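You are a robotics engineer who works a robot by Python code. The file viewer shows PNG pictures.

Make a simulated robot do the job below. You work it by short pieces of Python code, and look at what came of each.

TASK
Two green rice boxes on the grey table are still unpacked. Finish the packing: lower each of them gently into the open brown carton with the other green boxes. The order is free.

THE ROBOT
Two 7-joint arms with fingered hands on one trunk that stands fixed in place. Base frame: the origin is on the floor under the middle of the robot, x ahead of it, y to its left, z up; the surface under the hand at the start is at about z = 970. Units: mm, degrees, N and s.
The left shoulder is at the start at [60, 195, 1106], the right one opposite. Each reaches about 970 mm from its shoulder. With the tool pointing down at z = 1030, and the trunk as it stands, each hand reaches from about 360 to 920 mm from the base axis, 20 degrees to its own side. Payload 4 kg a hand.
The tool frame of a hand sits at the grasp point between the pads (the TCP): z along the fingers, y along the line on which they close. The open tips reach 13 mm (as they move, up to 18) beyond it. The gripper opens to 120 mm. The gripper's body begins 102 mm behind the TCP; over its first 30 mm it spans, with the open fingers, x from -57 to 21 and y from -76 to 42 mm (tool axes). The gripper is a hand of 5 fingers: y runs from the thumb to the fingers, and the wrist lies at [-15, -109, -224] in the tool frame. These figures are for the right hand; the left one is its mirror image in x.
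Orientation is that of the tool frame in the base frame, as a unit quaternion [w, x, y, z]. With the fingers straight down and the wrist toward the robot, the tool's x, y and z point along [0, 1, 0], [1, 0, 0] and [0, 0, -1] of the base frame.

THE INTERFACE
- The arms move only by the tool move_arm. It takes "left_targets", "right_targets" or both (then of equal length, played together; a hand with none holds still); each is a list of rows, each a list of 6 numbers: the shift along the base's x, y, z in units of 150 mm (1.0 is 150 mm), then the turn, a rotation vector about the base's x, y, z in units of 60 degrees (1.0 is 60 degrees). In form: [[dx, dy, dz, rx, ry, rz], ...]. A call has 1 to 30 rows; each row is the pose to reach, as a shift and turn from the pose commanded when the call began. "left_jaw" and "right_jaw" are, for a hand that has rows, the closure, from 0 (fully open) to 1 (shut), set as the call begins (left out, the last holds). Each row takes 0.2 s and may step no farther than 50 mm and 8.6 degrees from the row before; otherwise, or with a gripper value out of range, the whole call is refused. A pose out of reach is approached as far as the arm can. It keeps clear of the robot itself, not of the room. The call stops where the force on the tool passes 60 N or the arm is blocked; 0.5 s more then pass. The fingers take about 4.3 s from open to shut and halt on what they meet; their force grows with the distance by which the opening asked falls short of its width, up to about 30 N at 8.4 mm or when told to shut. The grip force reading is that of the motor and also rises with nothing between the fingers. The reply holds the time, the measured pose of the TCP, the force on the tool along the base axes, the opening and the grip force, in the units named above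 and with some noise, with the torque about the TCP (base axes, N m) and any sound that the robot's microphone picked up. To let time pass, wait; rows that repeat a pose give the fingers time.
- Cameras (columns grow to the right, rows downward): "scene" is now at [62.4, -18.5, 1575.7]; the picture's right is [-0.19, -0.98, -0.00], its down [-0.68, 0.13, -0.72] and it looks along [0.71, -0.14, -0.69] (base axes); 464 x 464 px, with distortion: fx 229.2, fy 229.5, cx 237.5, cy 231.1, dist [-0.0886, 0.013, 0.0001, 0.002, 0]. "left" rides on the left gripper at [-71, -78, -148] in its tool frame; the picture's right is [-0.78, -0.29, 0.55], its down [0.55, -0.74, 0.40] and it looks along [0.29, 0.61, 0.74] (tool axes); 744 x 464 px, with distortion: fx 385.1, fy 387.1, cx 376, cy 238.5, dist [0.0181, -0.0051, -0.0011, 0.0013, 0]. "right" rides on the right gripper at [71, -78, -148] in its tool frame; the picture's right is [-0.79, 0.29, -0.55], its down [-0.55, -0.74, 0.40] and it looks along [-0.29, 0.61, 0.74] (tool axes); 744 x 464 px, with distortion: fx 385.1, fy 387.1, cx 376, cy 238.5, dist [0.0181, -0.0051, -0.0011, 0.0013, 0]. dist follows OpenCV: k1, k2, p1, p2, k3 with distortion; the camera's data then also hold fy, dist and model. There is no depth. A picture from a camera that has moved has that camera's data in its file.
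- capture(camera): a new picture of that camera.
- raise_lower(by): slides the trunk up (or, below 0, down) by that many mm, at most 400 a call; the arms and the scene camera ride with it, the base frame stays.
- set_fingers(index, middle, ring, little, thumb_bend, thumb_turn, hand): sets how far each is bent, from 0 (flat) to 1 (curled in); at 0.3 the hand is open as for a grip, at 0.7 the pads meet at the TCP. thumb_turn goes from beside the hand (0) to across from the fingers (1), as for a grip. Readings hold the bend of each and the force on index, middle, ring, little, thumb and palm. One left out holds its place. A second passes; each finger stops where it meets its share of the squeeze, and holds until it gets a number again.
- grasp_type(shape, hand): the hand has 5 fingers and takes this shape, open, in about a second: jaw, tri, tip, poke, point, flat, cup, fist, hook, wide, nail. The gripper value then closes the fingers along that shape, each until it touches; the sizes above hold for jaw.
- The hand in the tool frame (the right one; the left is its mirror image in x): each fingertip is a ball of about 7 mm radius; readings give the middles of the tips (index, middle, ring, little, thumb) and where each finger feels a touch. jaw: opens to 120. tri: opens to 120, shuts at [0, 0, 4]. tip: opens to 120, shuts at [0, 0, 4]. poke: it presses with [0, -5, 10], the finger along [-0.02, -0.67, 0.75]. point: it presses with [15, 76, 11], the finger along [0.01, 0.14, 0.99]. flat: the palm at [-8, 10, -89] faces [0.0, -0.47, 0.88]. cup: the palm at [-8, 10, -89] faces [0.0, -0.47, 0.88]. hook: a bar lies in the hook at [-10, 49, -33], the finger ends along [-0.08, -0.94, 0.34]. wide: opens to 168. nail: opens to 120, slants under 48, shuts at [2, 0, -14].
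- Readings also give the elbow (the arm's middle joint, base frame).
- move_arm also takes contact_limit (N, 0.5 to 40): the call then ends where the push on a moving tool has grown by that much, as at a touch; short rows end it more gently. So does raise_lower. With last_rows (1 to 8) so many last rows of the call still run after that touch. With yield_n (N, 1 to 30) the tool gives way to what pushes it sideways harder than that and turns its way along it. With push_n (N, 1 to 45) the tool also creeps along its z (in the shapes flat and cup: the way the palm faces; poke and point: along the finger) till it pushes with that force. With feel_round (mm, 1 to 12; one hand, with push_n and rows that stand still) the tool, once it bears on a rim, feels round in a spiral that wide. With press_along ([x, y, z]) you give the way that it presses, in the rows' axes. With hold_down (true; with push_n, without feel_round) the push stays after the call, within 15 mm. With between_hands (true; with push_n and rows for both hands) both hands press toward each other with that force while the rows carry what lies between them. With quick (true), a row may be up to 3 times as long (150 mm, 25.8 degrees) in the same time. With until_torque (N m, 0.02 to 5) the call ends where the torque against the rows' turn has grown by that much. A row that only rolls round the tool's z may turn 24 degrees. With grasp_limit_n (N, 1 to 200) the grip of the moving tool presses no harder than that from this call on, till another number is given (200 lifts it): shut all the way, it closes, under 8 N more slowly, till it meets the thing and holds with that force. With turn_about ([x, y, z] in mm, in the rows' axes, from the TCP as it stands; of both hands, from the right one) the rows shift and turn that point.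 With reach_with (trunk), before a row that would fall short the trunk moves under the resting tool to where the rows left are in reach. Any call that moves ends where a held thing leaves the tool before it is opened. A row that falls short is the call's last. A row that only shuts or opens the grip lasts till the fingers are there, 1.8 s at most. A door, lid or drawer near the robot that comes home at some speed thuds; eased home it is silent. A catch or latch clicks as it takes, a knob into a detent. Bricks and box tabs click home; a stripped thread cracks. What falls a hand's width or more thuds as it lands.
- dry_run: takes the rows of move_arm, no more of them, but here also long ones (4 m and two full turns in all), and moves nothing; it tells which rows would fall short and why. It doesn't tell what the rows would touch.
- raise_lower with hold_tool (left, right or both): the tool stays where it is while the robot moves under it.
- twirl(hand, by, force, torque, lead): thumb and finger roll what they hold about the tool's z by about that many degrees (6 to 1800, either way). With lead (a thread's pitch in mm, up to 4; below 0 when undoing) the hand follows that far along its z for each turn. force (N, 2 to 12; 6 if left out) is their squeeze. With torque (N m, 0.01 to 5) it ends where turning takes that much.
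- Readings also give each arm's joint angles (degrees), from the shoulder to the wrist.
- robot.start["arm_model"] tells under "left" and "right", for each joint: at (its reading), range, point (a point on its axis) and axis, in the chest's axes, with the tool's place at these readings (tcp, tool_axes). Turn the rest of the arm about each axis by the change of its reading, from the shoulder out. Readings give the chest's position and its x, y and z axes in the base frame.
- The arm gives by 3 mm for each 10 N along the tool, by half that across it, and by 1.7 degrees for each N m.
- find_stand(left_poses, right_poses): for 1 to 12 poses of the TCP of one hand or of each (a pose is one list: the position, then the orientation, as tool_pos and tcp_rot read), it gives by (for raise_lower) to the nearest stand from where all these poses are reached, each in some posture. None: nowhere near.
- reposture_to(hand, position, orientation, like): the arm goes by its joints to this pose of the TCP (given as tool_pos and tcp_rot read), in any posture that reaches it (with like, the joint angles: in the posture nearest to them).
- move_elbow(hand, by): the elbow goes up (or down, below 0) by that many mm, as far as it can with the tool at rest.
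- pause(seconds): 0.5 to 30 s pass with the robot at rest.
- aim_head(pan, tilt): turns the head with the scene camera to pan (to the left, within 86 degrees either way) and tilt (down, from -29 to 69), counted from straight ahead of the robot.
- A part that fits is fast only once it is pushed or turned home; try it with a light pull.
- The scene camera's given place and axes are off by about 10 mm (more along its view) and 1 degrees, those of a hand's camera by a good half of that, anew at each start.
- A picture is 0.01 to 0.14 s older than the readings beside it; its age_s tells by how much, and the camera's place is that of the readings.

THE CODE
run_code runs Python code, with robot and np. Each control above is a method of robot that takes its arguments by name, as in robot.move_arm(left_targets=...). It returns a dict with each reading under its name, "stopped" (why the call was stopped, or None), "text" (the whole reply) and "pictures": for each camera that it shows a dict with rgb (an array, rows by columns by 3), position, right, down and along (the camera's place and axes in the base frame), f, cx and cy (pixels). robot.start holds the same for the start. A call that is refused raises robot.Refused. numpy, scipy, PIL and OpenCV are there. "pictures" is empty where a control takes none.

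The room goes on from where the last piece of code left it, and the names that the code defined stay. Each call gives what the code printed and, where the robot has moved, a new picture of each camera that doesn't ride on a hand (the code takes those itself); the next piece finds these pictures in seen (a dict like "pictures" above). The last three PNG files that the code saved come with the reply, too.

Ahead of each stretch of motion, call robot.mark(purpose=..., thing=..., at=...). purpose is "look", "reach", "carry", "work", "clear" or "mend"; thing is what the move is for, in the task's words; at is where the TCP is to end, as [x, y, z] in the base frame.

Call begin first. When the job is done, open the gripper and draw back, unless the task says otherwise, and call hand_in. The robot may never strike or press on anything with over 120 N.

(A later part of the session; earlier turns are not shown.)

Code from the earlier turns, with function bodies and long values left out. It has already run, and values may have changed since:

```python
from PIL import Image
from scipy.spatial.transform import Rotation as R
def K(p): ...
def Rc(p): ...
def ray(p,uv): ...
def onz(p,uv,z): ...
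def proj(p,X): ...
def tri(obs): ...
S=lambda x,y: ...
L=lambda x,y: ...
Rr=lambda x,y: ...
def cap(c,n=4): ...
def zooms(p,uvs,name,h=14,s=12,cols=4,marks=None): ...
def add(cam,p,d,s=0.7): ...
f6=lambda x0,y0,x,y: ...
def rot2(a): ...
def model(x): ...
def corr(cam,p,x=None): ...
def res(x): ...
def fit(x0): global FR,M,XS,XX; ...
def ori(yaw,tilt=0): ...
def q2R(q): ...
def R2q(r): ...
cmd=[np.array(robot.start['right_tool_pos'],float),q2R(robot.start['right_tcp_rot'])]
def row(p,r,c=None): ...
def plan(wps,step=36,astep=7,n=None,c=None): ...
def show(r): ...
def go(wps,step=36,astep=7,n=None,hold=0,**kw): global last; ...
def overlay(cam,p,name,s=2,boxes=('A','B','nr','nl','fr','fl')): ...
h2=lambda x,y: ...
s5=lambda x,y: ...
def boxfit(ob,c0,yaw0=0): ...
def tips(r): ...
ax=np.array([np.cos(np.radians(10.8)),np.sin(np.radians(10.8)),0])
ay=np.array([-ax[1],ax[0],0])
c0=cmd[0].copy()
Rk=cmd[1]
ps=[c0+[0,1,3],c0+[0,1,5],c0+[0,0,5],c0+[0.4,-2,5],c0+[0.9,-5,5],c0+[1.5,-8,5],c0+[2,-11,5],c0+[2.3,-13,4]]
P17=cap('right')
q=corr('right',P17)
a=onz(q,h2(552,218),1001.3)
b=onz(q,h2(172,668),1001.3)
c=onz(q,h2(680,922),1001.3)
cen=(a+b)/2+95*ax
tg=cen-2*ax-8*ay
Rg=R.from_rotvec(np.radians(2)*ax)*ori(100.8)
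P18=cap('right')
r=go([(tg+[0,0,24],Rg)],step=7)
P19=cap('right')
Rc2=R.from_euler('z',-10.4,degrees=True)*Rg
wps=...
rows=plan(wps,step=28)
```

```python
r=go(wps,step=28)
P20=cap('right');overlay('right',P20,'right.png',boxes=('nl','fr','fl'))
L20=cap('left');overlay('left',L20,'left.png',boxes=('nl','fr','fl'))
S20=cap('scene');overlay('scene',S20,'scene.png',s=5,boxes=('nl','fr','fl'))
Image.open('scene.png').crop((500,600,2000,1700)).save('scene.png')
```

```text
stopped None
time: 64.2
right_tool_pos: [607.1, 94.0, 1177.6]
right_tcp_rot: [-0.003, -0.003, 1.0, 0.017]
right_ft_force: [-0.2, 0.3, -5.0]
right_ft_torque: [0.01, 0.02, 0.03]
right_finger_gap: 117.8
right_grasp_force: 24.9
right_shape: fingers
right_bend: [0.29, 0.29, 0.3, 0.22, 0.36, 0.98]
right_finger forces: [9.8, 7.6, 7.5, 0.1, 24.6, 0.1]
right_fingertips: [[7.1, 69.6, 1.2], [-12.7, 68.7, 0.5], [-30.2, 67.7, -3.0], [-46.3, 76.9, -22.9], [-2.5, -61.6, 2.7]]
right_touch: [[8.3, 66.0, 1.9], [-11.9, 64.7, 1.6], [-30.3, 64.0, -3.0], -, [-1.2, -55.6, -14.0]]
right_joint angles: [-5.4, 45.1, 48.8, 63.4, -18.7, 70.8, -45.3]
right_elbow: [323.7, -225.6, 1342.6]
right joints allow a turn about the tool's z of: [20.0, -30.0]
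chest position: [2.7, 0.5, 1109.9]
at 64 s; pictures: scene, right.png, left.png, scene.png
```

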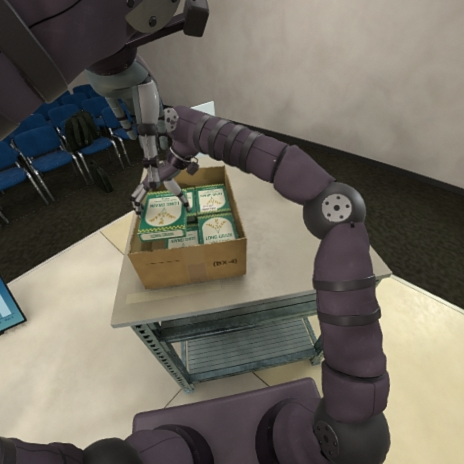

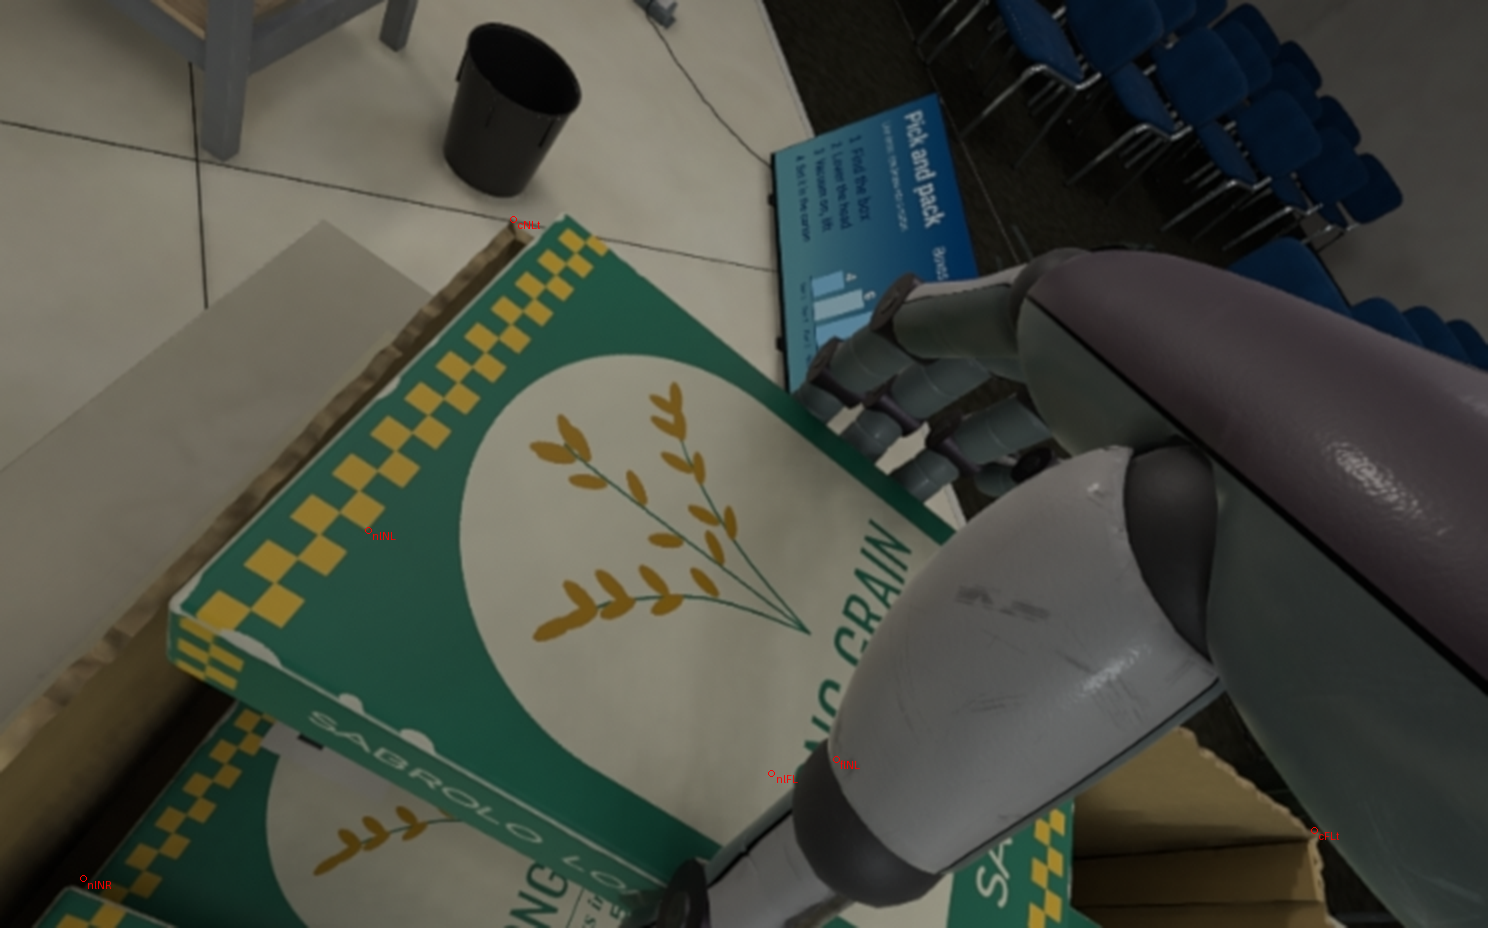

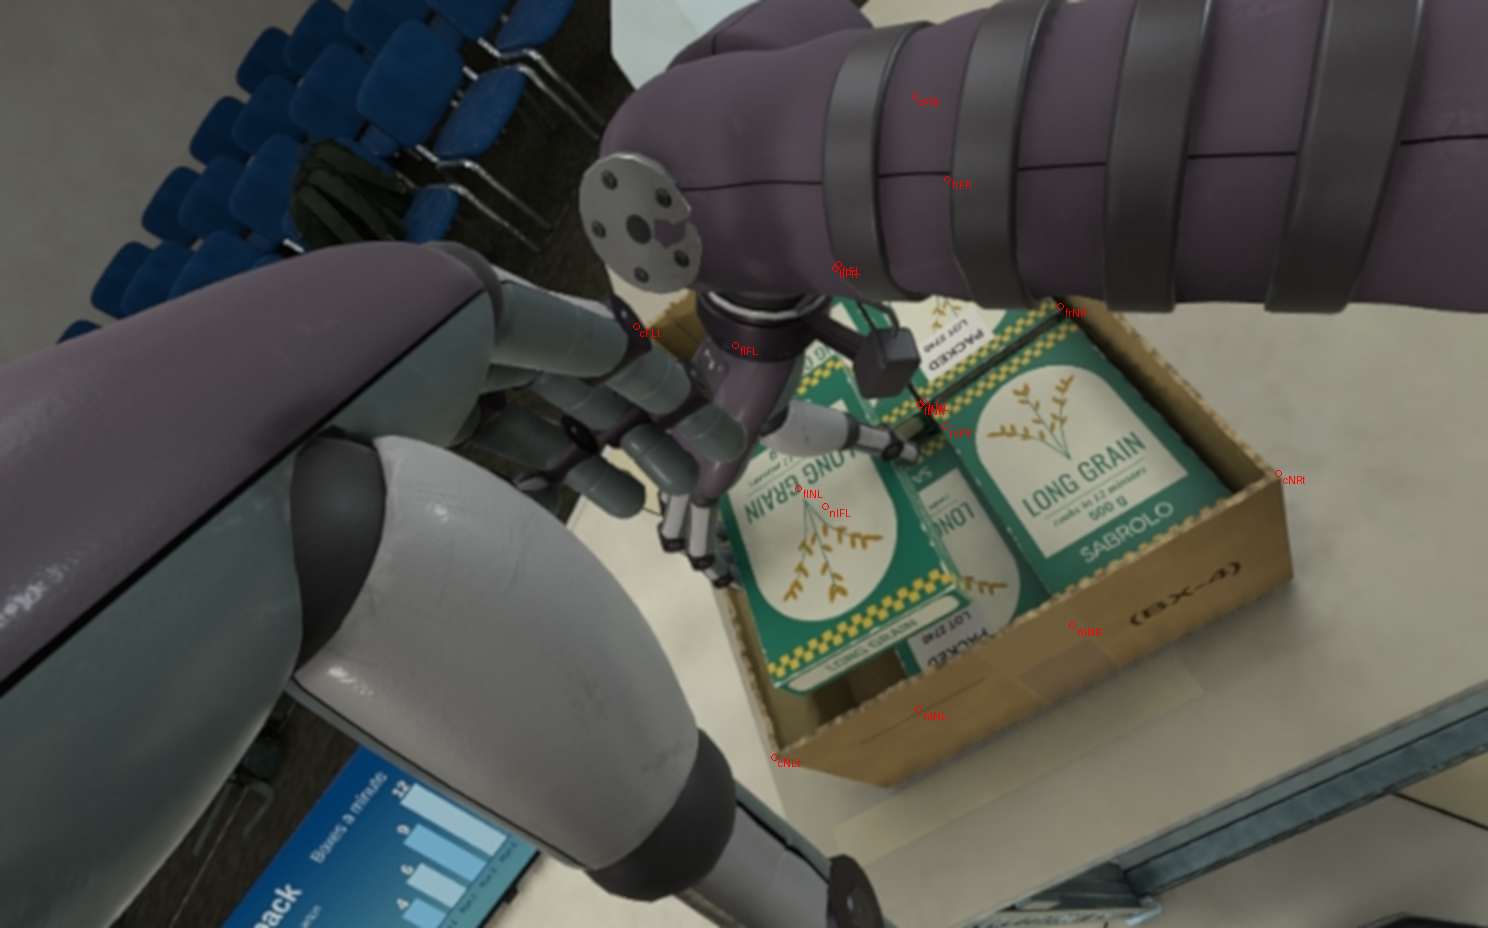

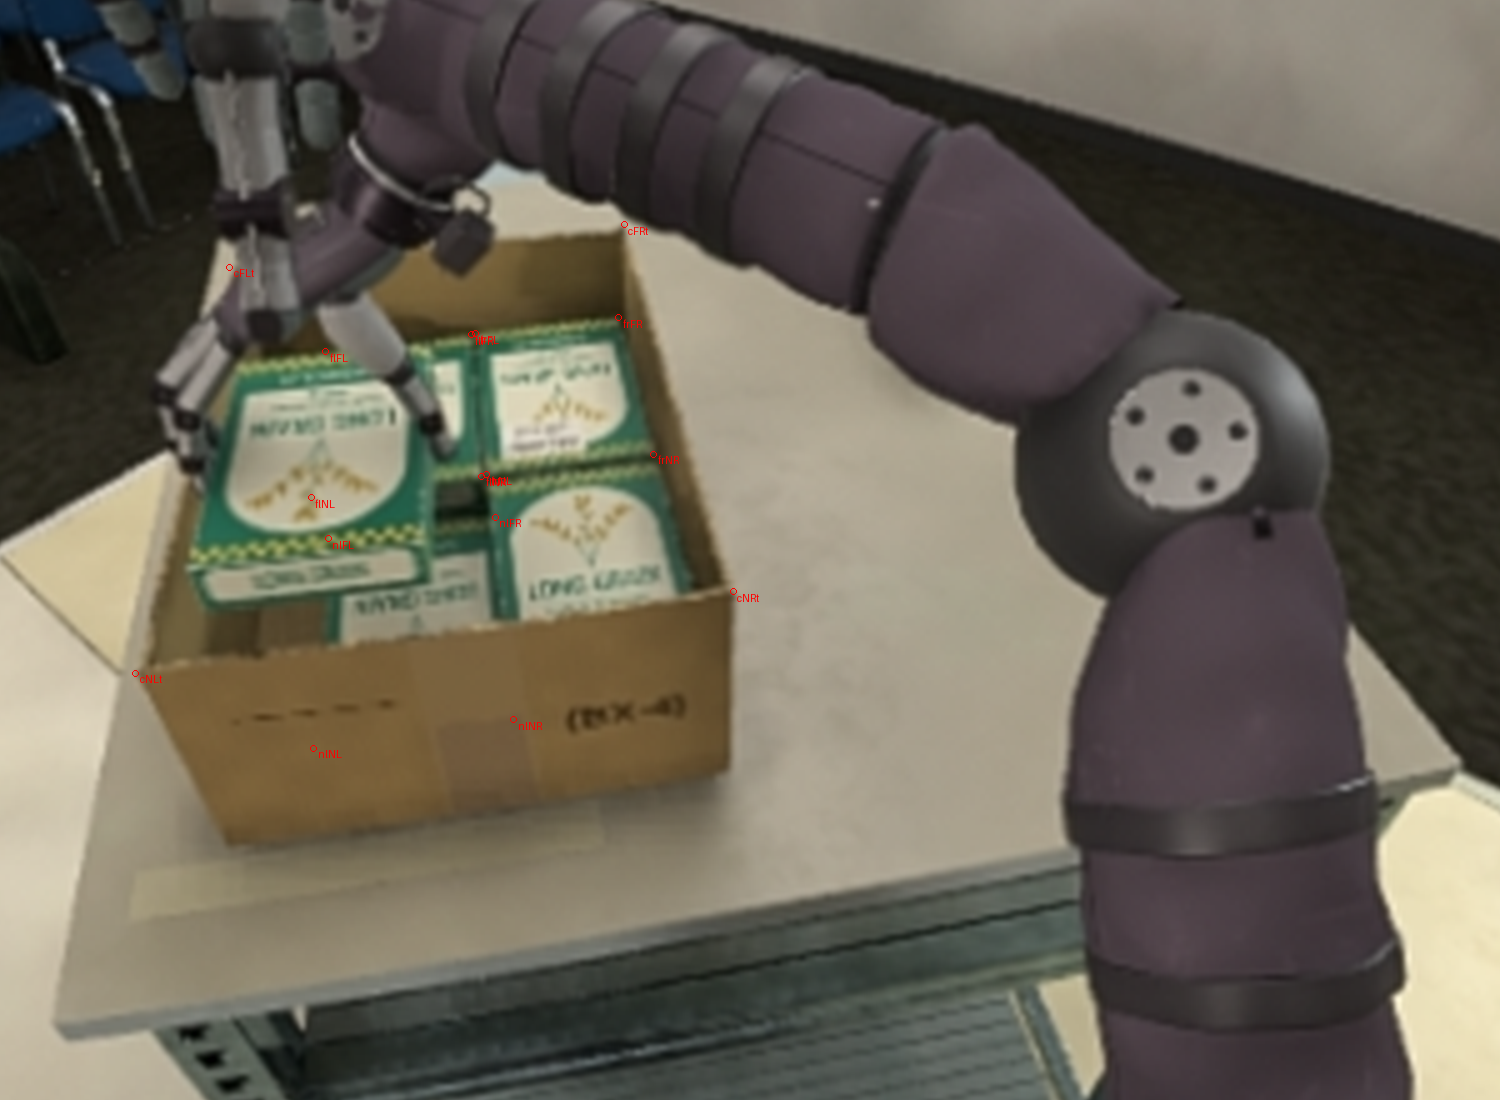

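```python
qr,ql,qs=corr('right',P20),corr('left',L20),corr('scene',S20)
xb=boxfit([(qr,'NL',h2(566,212)),(qr,'NR',h2(167,603)),(ql,'NL',h2(773,687)),(ql,'NR',h2(959,581)),(ql,'FR',h2(840,357)),(ql,'NRb',h2(973,601)),(qs,'NL',s5(184,569)),(qs,'NR',s5(430,546)),(qs,'FL',s5(239,361))],[610,98,1192])
print('first box NL',onz(qr,h2(66,883),1069),onz(qr,h2(175,925),1069))
print('left rim',[onz(qr,h2(*u),1137) for u in [(1185,735),(1250,787),(522,240)]])
print(tips(r))
```

```text
box [ 610.1   98.8 1185.     0.7    1.6   -2.4] res [-0.6 -0.6  0.2  0.6 -0.3 -1.1 -1.6  1.5  0.2 -1.7  0.9  0.3  0.2  0.3
 -1.6  0.1  0.1  1.8]
{'FL': array([ 707.6,  155.2, 1183.1]), 'FLb': array([ 706.8,  155.5, 1153.1]), 'FR': array([ 702.5,   34.4, 1181.7]), 'FRb': array([ 701.7,   34.8, 1151.7]), 'NL': array([ 517.7,  163.2, 1188.3]), 'NLb': array([ 516.9,  163.6, 1158.3]), 'NR': array([ 512.6,   42.4, 1186.9]), 'NRb': array([ 511.8,   42.8, 1156.9])}
first box NL [ 515.7   10.6 1069. ] [ 540.6   10.9 1069. ]
left rim [array([ 842.7,  198.5, 1137. ]), array([ 888.6,  196.6, 1137. ]), array([ 506.3,  198.4, 1137. ])]
[[ 599.6  163.6 1178.8]
 [ 619.4  162.8 1179.4]
 [ 636.9  161.7 1182.7]
 [ 653.1  170.4 1202.8]
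 [ 609.9   32.5 1172.8]]
at 64 s; pictures: none, as the robot has not moved
```

```python
Rp2=R.from_euler('z',-0.6,degrees=True)*R.from_euler('xyz',[0.5,1.4,-2.2],degrees=True).inv()*cmd[1]
robot.mark(purpose='carry',thing='second green rice box',at=[608,90,1056])
r=go([((608.5,90,1158),Rp2),((608.5,90,1070),Rp2)],step=16,astep=3)
if not r['stopped'] and abs(r['right_ft_force'][2]+5)<1.5 and np.linalg.norm(r['right_ft_force'][:2])<2:
    r=go([((609,90,1050),Rp2)],step=3,contact_limit=5)
P21=cap('right');overlay('right',P21,'right.png',boxes=('nl','fr','fl'))
L21=cap('left');overlay('left',L21,'left.png',boxes=('nl','fr','fl'))
```

```text
stopped None
time: 66.6
right_tool_pos: [606.7, 90.7, 1069.1]
right_tcp_rot: [0.01, -0.016, 1.0, 0.012]
right_ft_force: [-1.0, -0.4, -5.5]
right_ft_torque: [-0.04, 0.05, -0.04]
right_finger_gap: 117.8
right_grasp_force: 24.7
right_shape: fingers
right_bend: [0.29, 0.29, 0.3, 0.22, 0.36, 0.98]
right_finger forces: [9.8, 7.5, 7.4, 0.0, 24.5, 0.1]
right_fingertips: [[7.1, 69.6, 1.2], [-12.7, 68.7, 0.5], [-30.2, 67.7, -3.0], [-46.3, 76.9, -22.9], [-2.5, -61.6, 2.7]]
right_touch: [[8.9, 65.9, 1.1], [-11.8, 64.6, 1.6], [-29.4, 64.3, -3.0], -, [-1.9, -55.4, -14.6]]
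right_joint angles: [0.9, 46.9, 47.2, 78.7, -20.5, 56.2, -49.6]
right_elbow: [335.5, -251.2, 1322.2]
right joints allow a turn about the tool's z of: [200.0, -60.0]
chest position: [2.7, 0.5, 1110.3]
stopped stopped in row 9 (right hand): the force on the tool changed by as much as was asked; the commanded pose now lies on the row's line, as far along as the tool got
time: 68.9
right_tool_pos: [607.6, 90.8, 1054.2]
right_tcp_rot: [0.01, -0.017, 1.0, 0.015]
right_ft_force: [-0.5, -0.5, -3.1]
right_ft_torque: [0.07, 0.08, -0.03]
right_finger_gap: 117.9
right_grasp_force: 24.2
right_shape: fingers
right_bend: [0.29, 0.29, 0.3, 0.22, 0.36, 0.98]
right_finger forces: [8.8, 7.4, 7.7, 0.0, 24.3, 0.0]
right_fingertips: [[7.1, 69.6, 1.2], [-12.0, 69.7, 0.4], [-30.2, 67.7, -3.0], [-46.3, 76.9, -22.9], [-2.5, -61.6, 2.7]]
right_touch: [[7.7, 66.5, 0.5], [-11.6, 65.6, 1.3], [-30.4, 64.7, -3.1], -, [-1.2, -54.5, -14.6]]
right_joint angles: [1.5, 47.5, 46.8, 79.7, -20.5, 54.7, -50.3]
right_elbow: [338.1, -251.4, 1320.1]
right joints allow a turn about the tool's z of: [200.0, -60.0]
chest position: [2.6, 0.3, 1110.2]
stopped in row 9 (right hand): the force on the tool changed by as much as was asked; the commanded pose now lies on the row's line, as far along as the tool got
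at 69 s; pictures: scene, right.png, left.png
```

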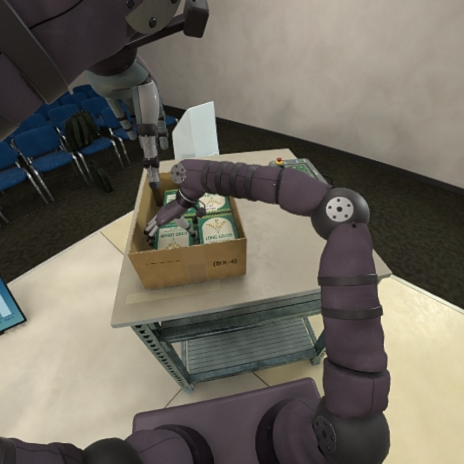

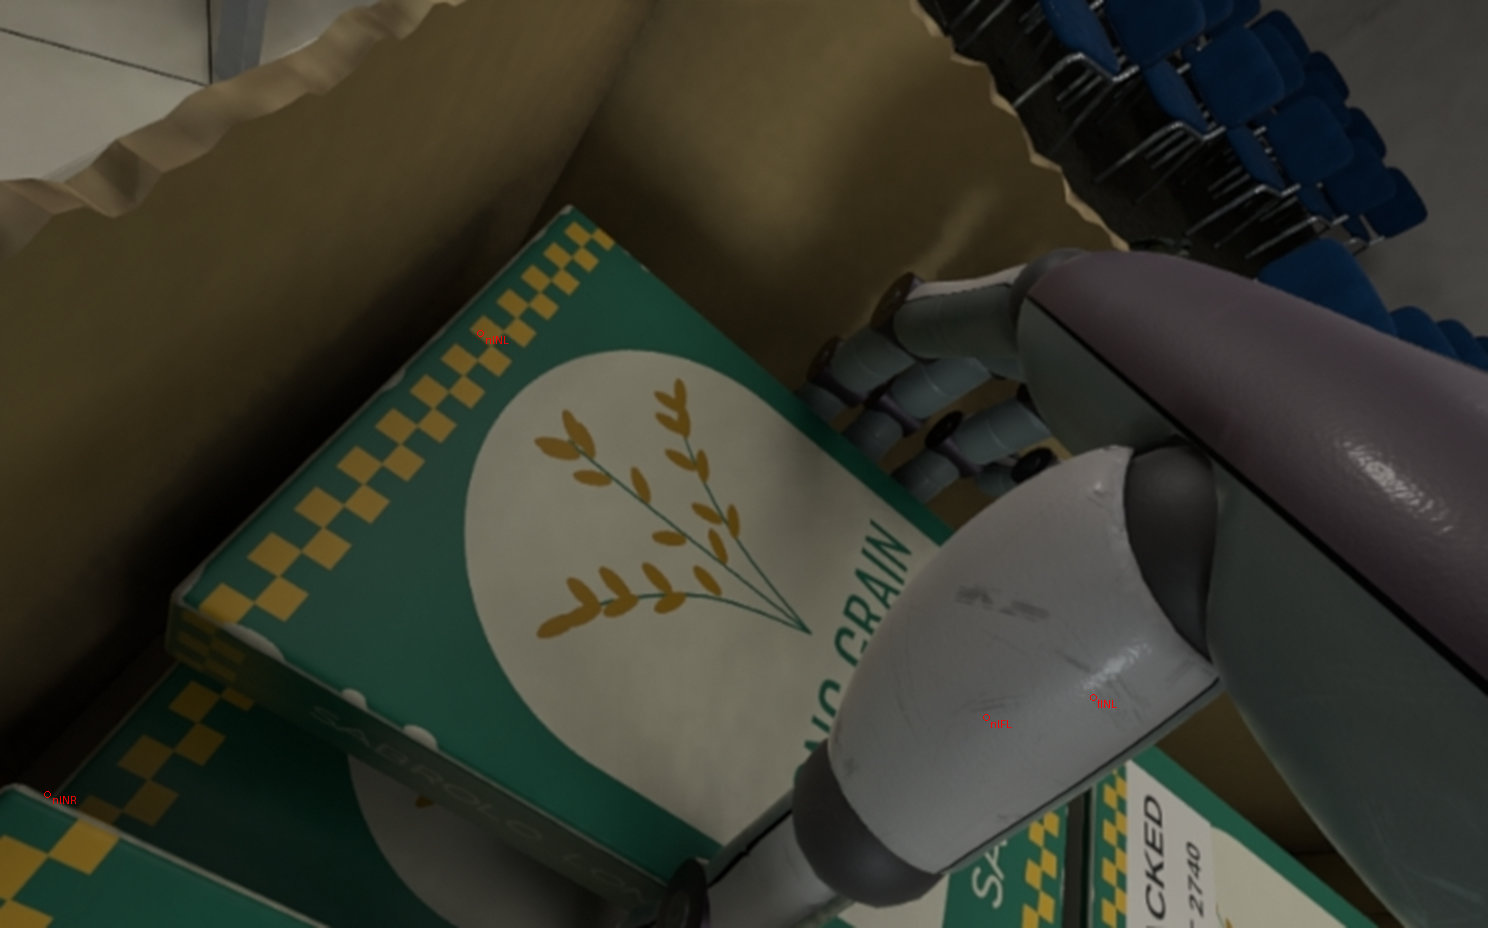

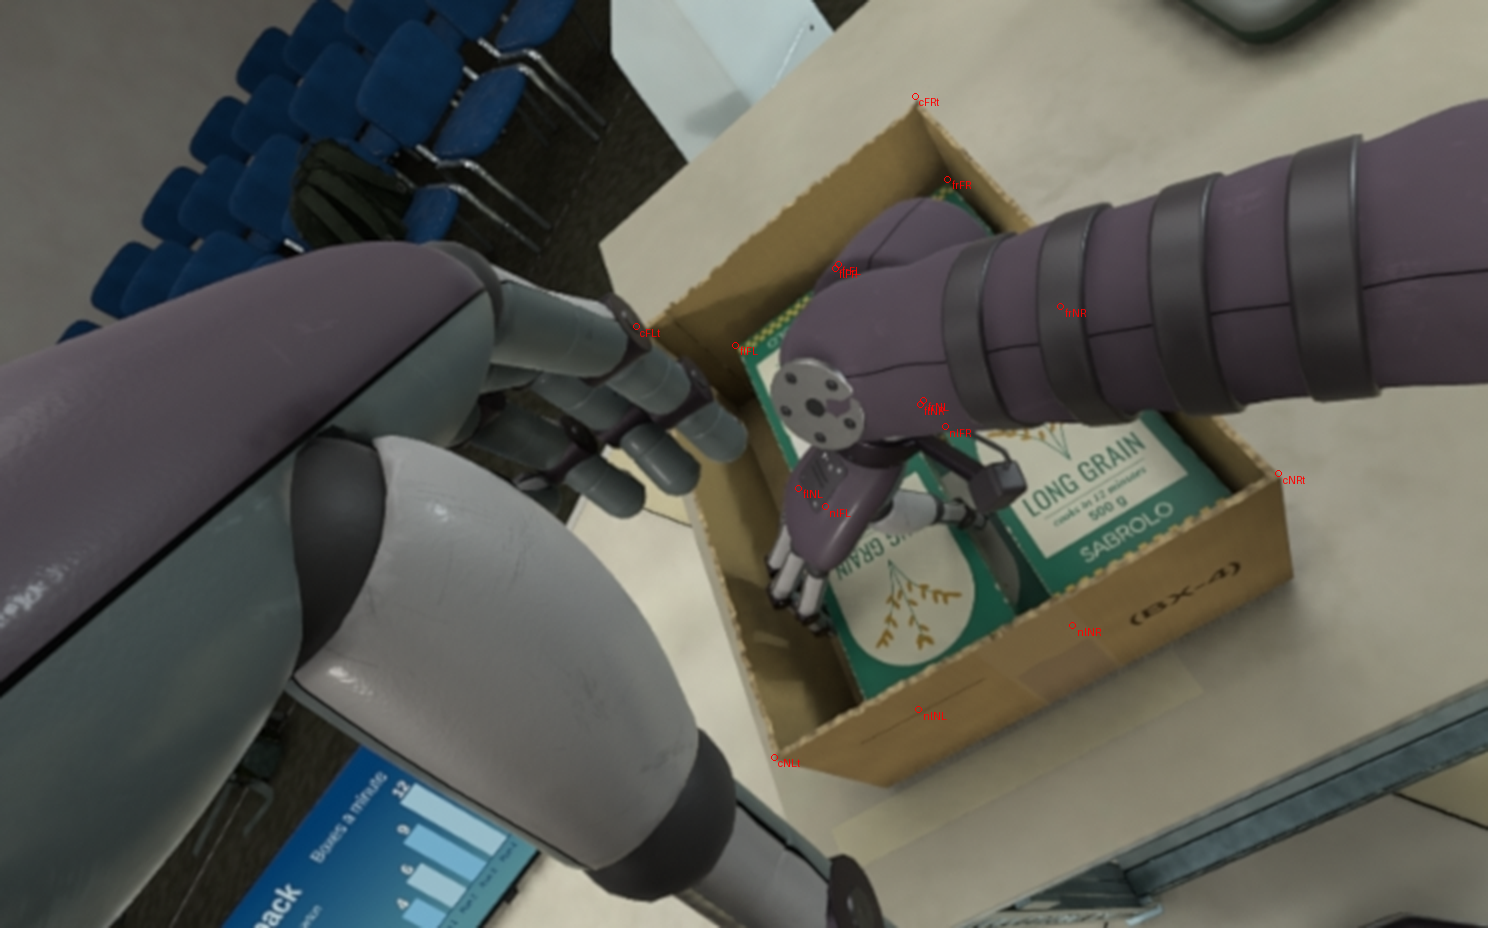

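```python
cmd[:]=[np.array([608.9,90,1054.6]),Rp2]
r=go([((608.9,90,1053),Rp2)],n=1)
robot.mark(purpose='clear',thing='second green rice box',at=[608,90,1053])
r=robot.set_fingers(index=0.255,middle=0.255,ring=0.25,thumb_bend=0.3,hand='right');show(r);print(tips(r))
P22=cap('right');overlay('right',P22,'right.png',boxes=('nl','fr','fl'))
```

```text
stopped None
time: 69.4
right_tool_pos: [607.1, 90.6, 1054.0]
right_tcp_rot: [0.01, -0.015, 1.0, 0.014]
right_ft_force: [1.7, 0.0, -0.3]
right_ft_torque: [0.16, 0.03, -0.02]
right_finger_gap: 117.9
right_grasp_force: 24.7
right_shape: fingers
right_bend: [0.29, 0.29, 0.3, 0.22, 0.36, 0.98]
right_finger forces: [9.1, 7.4, 7.7, 0.1, 24.1, 0.0]
right_fingertips: [[7.1, 69.6, 1.2], [-12.0, 69.7, 0.4], [-30.2, 67.7, -3.0], [-46.3, 76.9, -22.9], [-4.1, -62.0, 1.6]]
right_touch: [[6.7, 65.7, 0.8], [-11.6, 64.9, 0.4], [-29.8, 63.9, -2.9], -, [-1.7, -54.6, -14.1]]
right_joint angles: [1.6, 47.4, 46.8, 80.0, -20.5, 54.4, -50.3]
right_elbow: [335.1, -251.0, 1317.3]
right joints allow a turn about the tool's z of: [200.0, -60.0]
chest position: [2.6, 0.4, 1110.3]
stopped None
time: 70.8
right_tool_pos: [606.4, 89.3, 1053.4]
right_tcp_rot: [0.011, -0.016, 1.0, 0.012]
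right_ft_force: [-0.4, 0.6, 0.6]
right_mean force: [0.46, -0.31, 0.11]
right_ft_torque: [-0.02, -0.02, 0.04]
right_finger_gap: 128.6
right_grasp_force: 0.0
right_shape: fingers
right_bend: [0.25, 0.25, 0.25, 0.22, 0.37, 1.0]
right_finger forces: [0.0, 0.0, 0.0, 0.0, 0.1, 0.0]
right_fingertips: [[7.2, 76.1, 1.4], [-10.4, 78.0, 3.7], [-28.8, 76.8, -1.9], [-46.3, 76.9, -22.9], [-10.2, -66.8, 0.0]]
right_joint angles: [1.5, 47.4, 46.6, 80.2, -20.6, 54.3, -50.3]
right_elbow: [335.1, -251.0, 1317.3]
chest position: [2.4, 0.4, 1110.3]
[[ 596.8  165.1 1053.6]
 [ 614.4  167.7 1051.8]
 [ 632.7  166.9 1057.8]
 [ 649.7  167.  1079.1]
 [ 618.7   22.9 1052. ]]
at 71 s; pictures: scene, right.png
```

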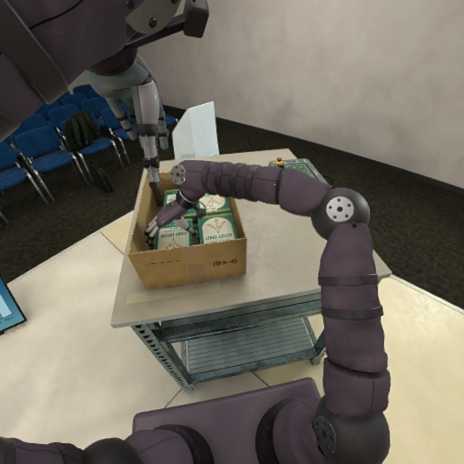

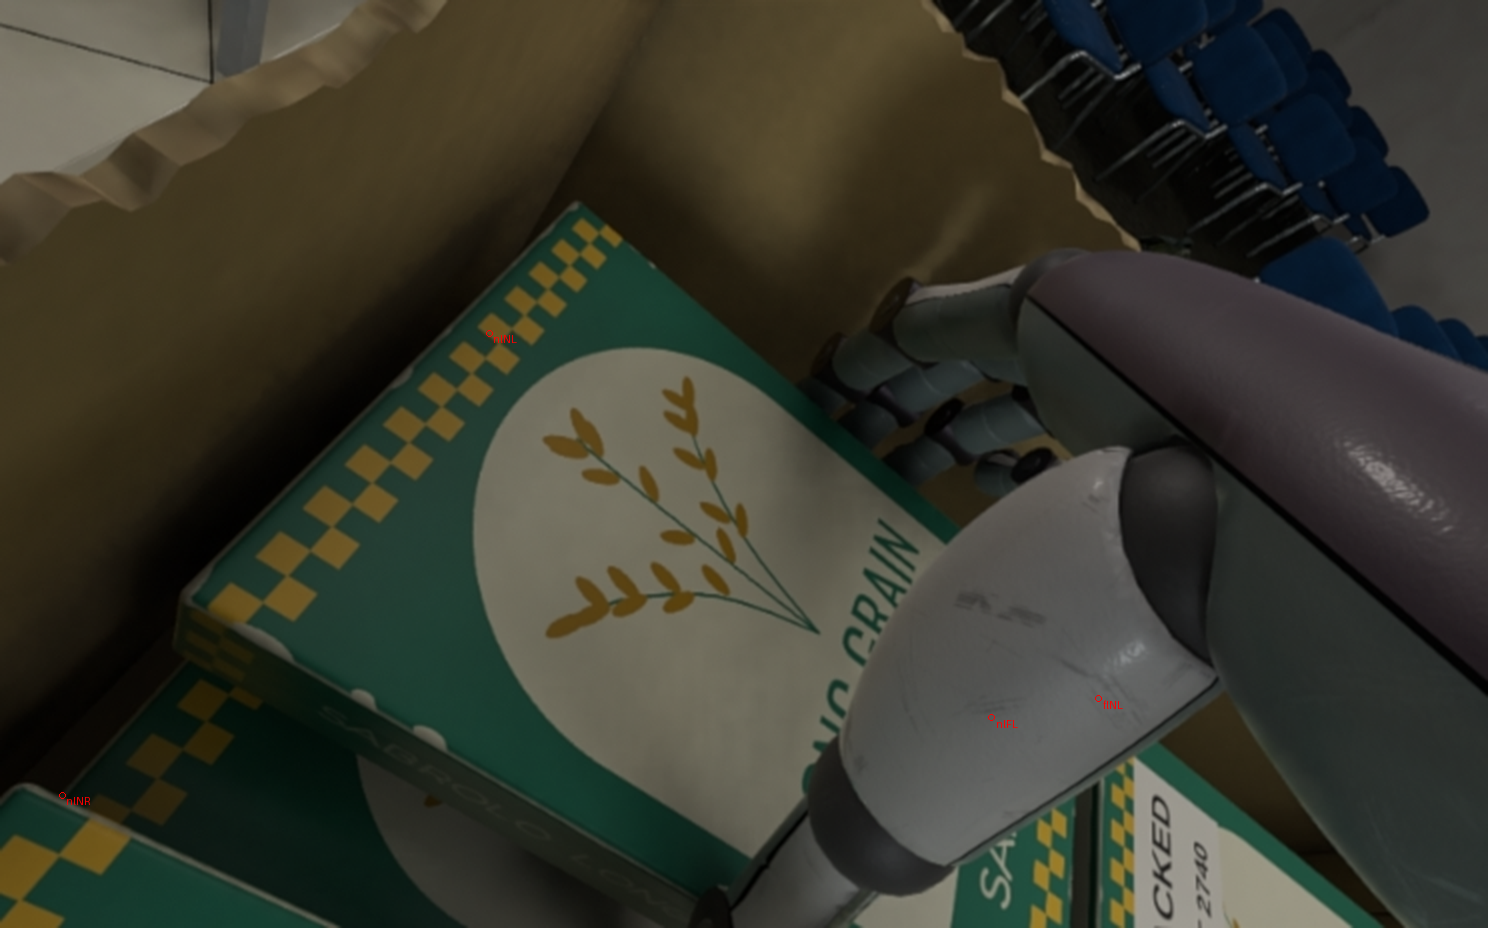

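```python
q=corr('right',P22);print('corners',onz(q,h2(578,199),1068),onz(q,h2(178,597),1068),'first',onz(q,h2(22,780),1068))
piv=cmd[0]+cmd[1].apply(np.mean(r['right_fingertips'][:3],0))
w=[]
for f in (0.5,1):
    Ra=R.from_euler('z',-3.5*f,degrees=True)*R.from_euler('x',-12*f,degrees=True)
    w.append((piv+Ra.apply(cmd[0]-piv)+[0,-1*f,3*f],Ra*cmd[1]))
robot.mark(purpose='work',thing='second green rice box',at=(w[1][0]+[0,-27,0]).tolist())
r=go(w,step=8,astep=4);T=tips(r);print(T)
if not r['stopped'] and T[4,2]>1079 and np.linalg.norm(r['right_ft_force'])<2:
    r=go([(cmd[0]+[0,-27,0],cmd[1])],step=5,contact_limit=7);print(tips(r))
P23=cap('right');overlay('right',P23,'right.png',boxes=('nl','fr','fl'))
```

```text
corners [ 514.7  157.8 1068. ] [ 512.6   36.9 1068. ] first [ 514.4   11.  1068. ]
stopped None
time: 72.3
right_tool_pos: [600.2, 92.0, 1073.1]
right_tcp_rot: [0.007, 0.014, 0.996, -0.09]
right_ft_force: [-0.3, 0.4, -0.9]
right_ft_torque: [0.01, -0.04, 0.0]
right_finger_gap: 126.9
right_grasp_force: 0.0
right_shape: fingers
right_bend: [0.25, 0.25, 0.25, 0.22, 0.31, 1.0]
right_finger forces: [0.1, 0.1, 0.0, 0.1, 0.1, 0.0]
right_fingertips: [[7.2, 76.1, 1.4], [-10.4, 78.0, 3.7], [-28.8, 76.8, -1.9], [-46.3, 76.9, -22.9], [-6.4, -64.2, 1.9]]
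right_joint angles: [-8.5, 46.8, 40.2, 75.7, -27.1, 62.1, -39.5]
right_elbow: [330.2, -209.0, 1336.8]
right joints allow a turn about the tool's z of: [180.0, -50.0]
chest position: [2.3, 0.5, 1110.3]
[[ 595.2  166.8 1058. ]
 [ 612.9  167.8 1055.7]
 [ 631.2  167.1 1061.7]
 [ 648.5  170.5 1082.6]
 [ 604.7   28.4 1082.8]]
stopped None
time: 74.5
right_tool_pos: [602.2, 65.8, 1072.5]
right_tcp_rot: [0.006, 0.013, 0.996, -0.091]
right_ft_force: [1.4, 3.2, 0.7]
right_ft_torque: [0.11, 0.0, -0.01]
right_finger_gap: 129.8
right_grasp_force: 1.9
right_shape: fingers
right_bend: [0.24, 0.24, 0.25, 0.22, 0.35, 1.0]
right_finger forces: [0.9, 1.3, 0.8, 0.0, 0.1, 0.0]
right_fingertips: [[6.8, 78.0, 0.6], [-10.3, 79.4, 4.8], [-27.4, 78.1, -1.6], [-46.3, 76.9, -22.9], [-5.5, -65.3, 1.0]]
right_touch: [[8.0, 71.8, 2.3], [-11.3, 73.3, 6.2], [-27.8, 72.3, 0.7], -, -]
right_joint angles: [-5.7, 44.7, 40.4, 77.7, -25.9, 62.3, -41.7]
right_elbow: [324.8, -225.1, 1338.9]
right joints allow a turn about the tool's z of: [190.0, -50.0]
chest position: [2.4, 0.7, 1110.3]
[[ 597.5  142.5 1057.7]
 [ 614.7  142.7 1053.6]
 [ 631.7  142.2 1060.3]
 [ 650.3  144.4 1081.8]
 [ 605.9    1.3 1083.4]]
at 75 s; pictures: scene, right.png
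```

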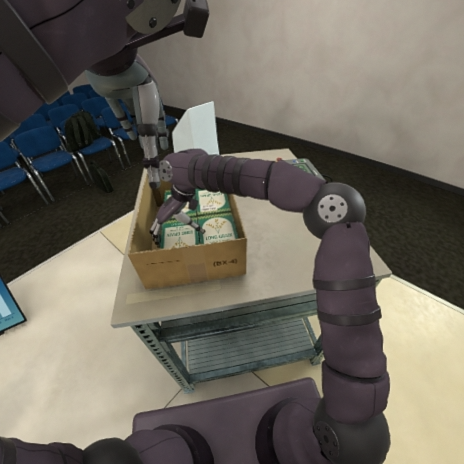

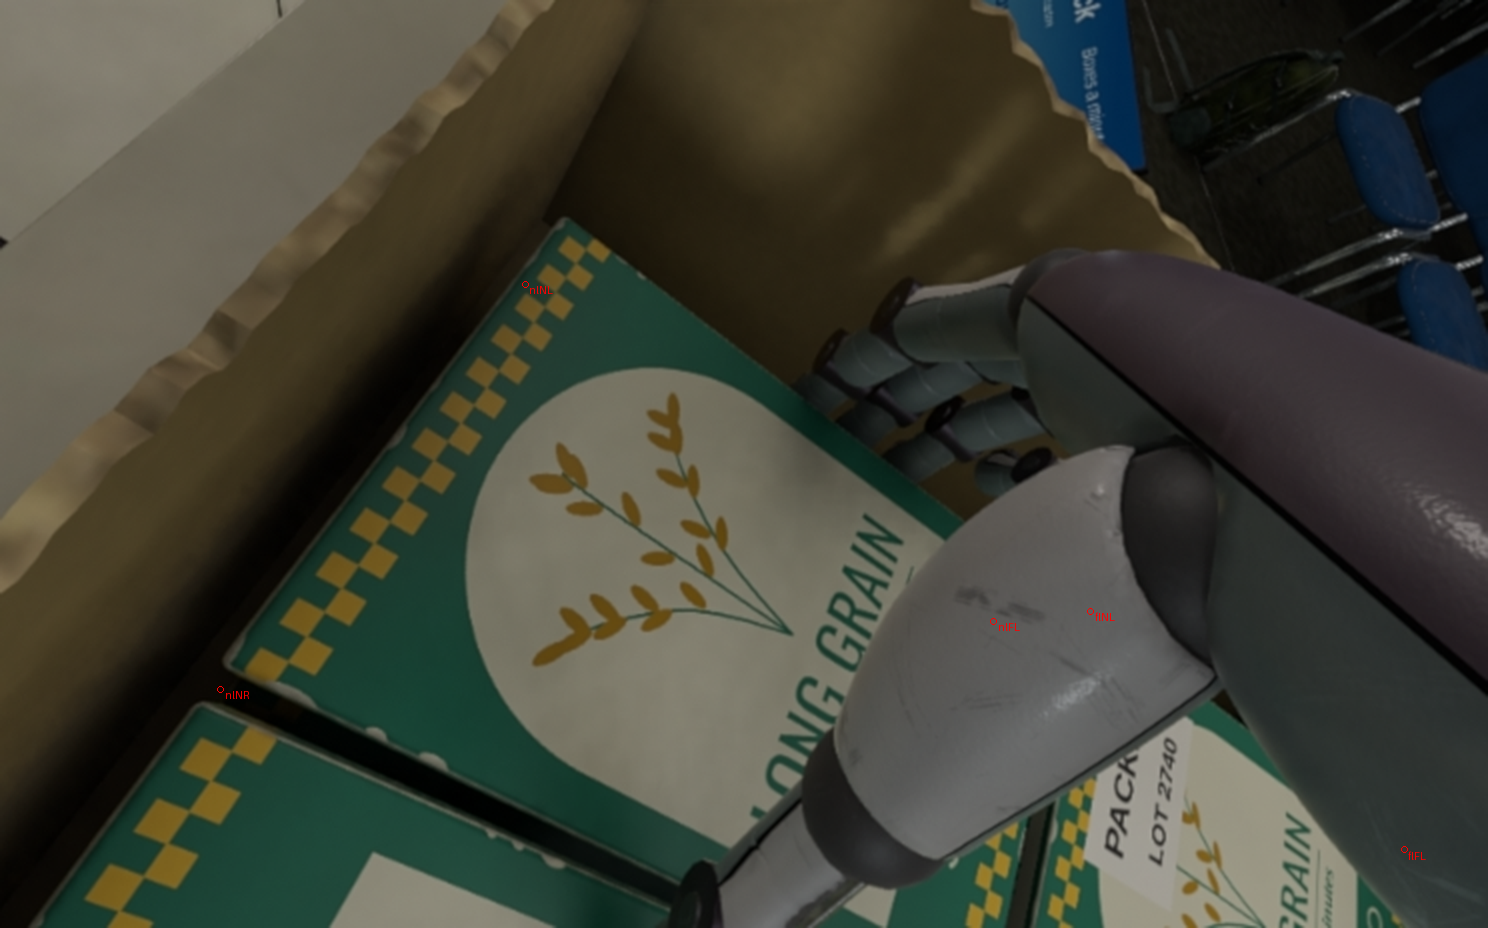

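```python
robot.mark(purpose='clear',thing='open brown carton',at=[520,-230,1250])
wps=[(cmd[0]+[0,4,35],cmd[1]),((595,50,1185),ori(86)),((520,-230,1250),ori(65))]
print(robot.dry_run(right_targets=plan(wps,step=34).tolist())['text'])
r=go(wps,step=34,right_jaw=0)
L24=cap('left');overlay('left',L24,'left.png',boxes=('fr','fl'))
S24=cap('scene');overlay('scene',S24,'scene.png',s=5,boxes=('fr','fl'))
Image.open('scene.png').crop((500,600,2000,1700)).save('scene.png')
```

```text
every row is in reach
right fingertips at the last pose, as now bent (base frame): [[545.0, -156.0, 1250.0], [562.0, -163.0, 1246.0], [577.0, -171.0, 1252.0], [593.0, -180.0, 1274.0], [496.0, -292.0, 1250.0]]
stopped None
time: 79.2
right_tool_pos: [518.6, -229.2, 1250.5]
right_tcp_rot: [-0.001, 0.219, 0.976, -0.001]
right_ft_force: [0.5, 0.6, 0.1]
right_ft_torque: [-0.03, 0.03, -0.01]
right_finger_gap: 166.8
right_grasp_force: 0.0
right_shape: wide
right_bend: [0.17, 0.19, 0.16, 0.05, 0.0, 1.0]
right_finger forces: [0.0, 0.0, 0.0, 0.0, 0.1, 0.1]
right_fingertips: [[6.8, 90.6, -13.2], [-11.6, 91.0, -12.8], [-27.5, 92.5, -17.5], [-44.9, 90.2, -34.4], [-0.1, -89.7, -16.6]]
right_joint angles: [28.1, 5.4, 39.4, 83.0, 7.5, 75.5, -57.6]
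right_elbow: [128.6, -321.6, 1431.7]
right joints allow a turn about the tool's z of: [160.0, -60.0]
chest position: [0.4, 0.1, 1110.1]
at 79 s; pictures: scene, left.png, scene.png
```

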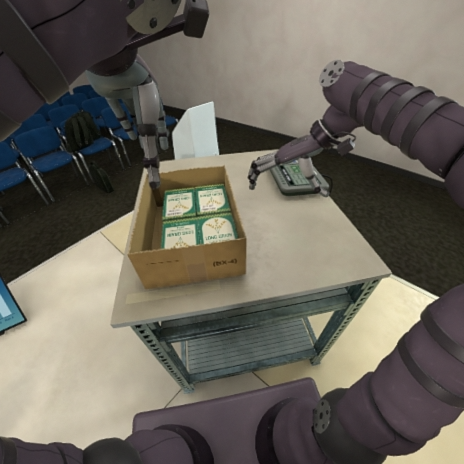

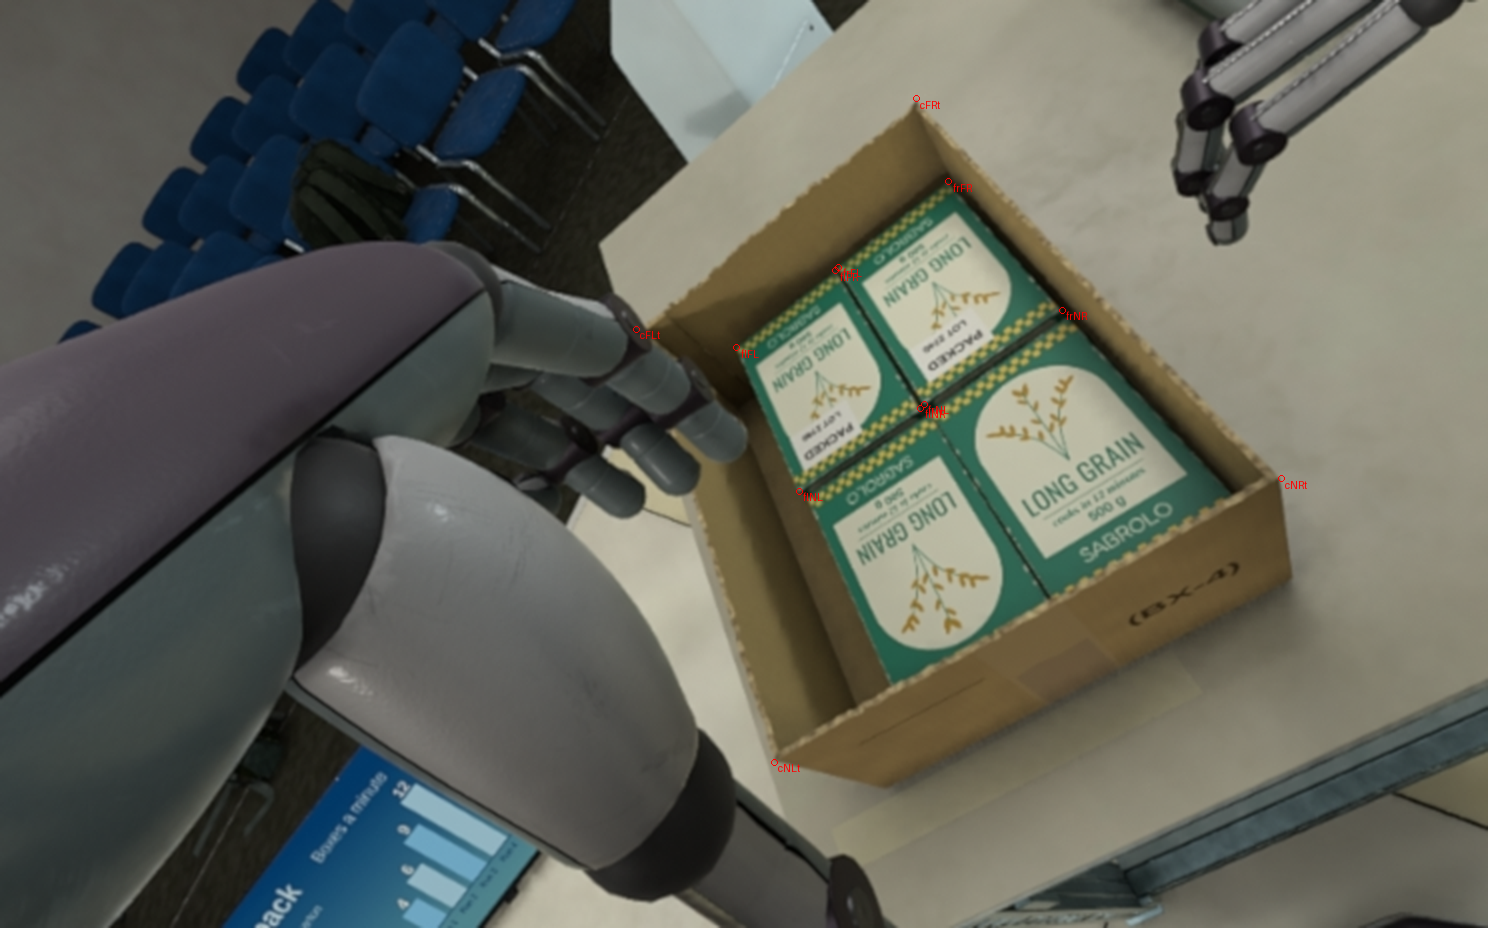

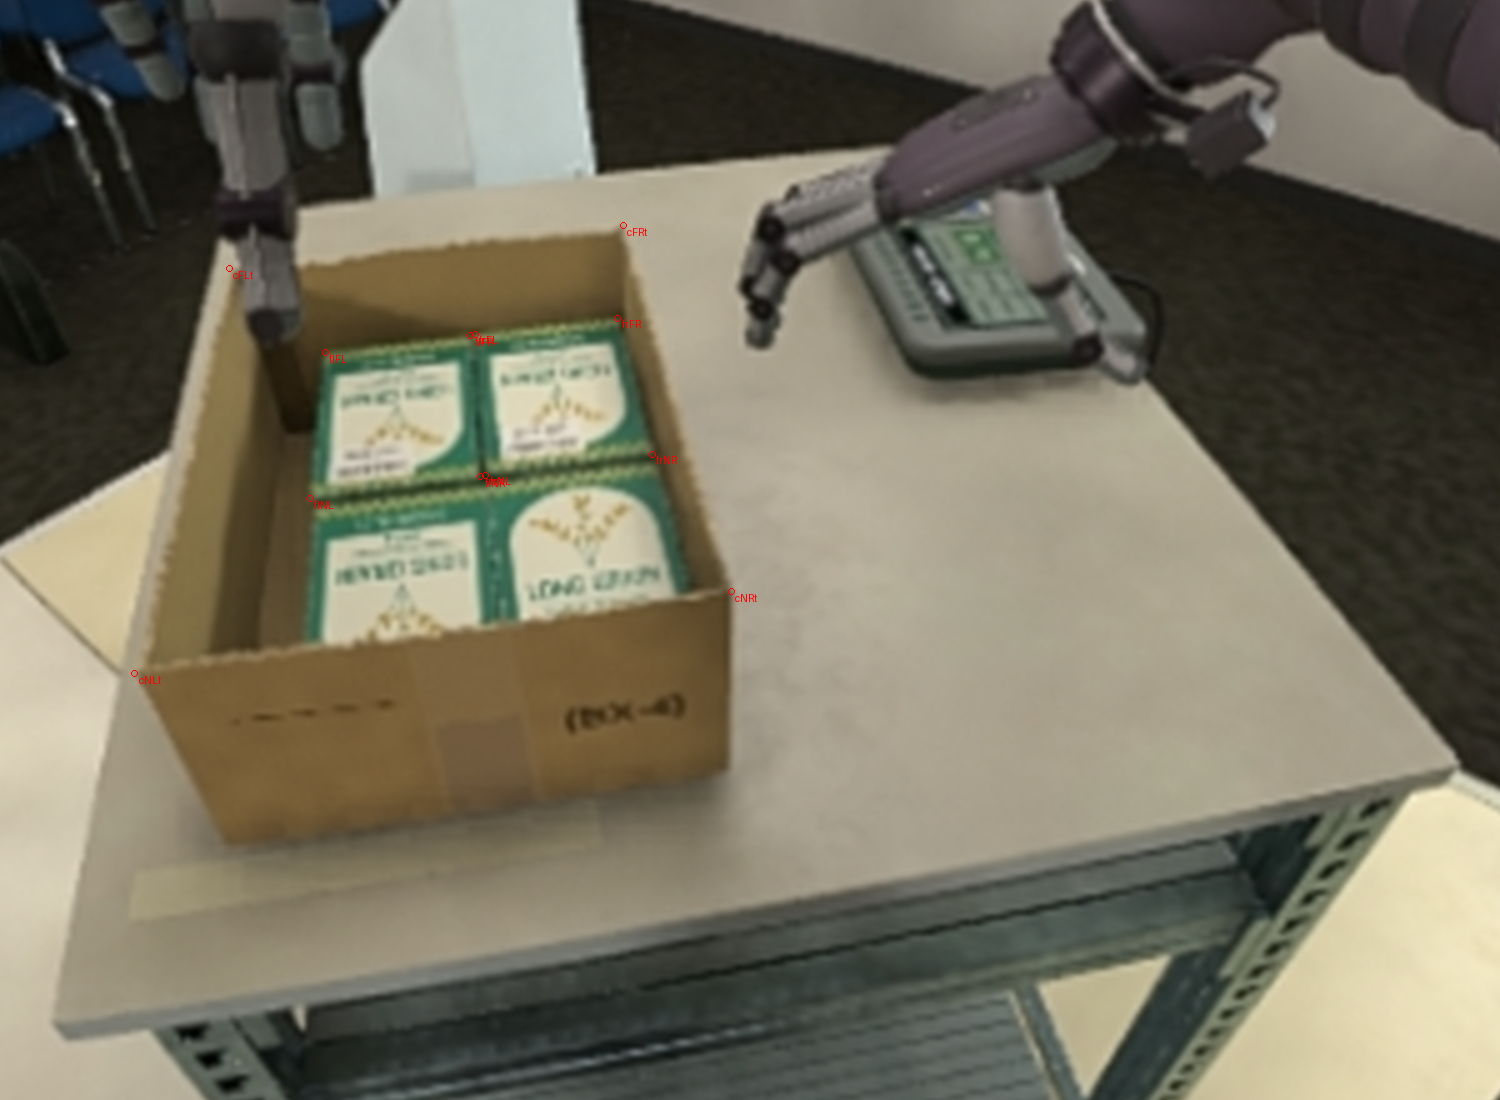

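Request:
hand_in()

```text
Handed in.
```

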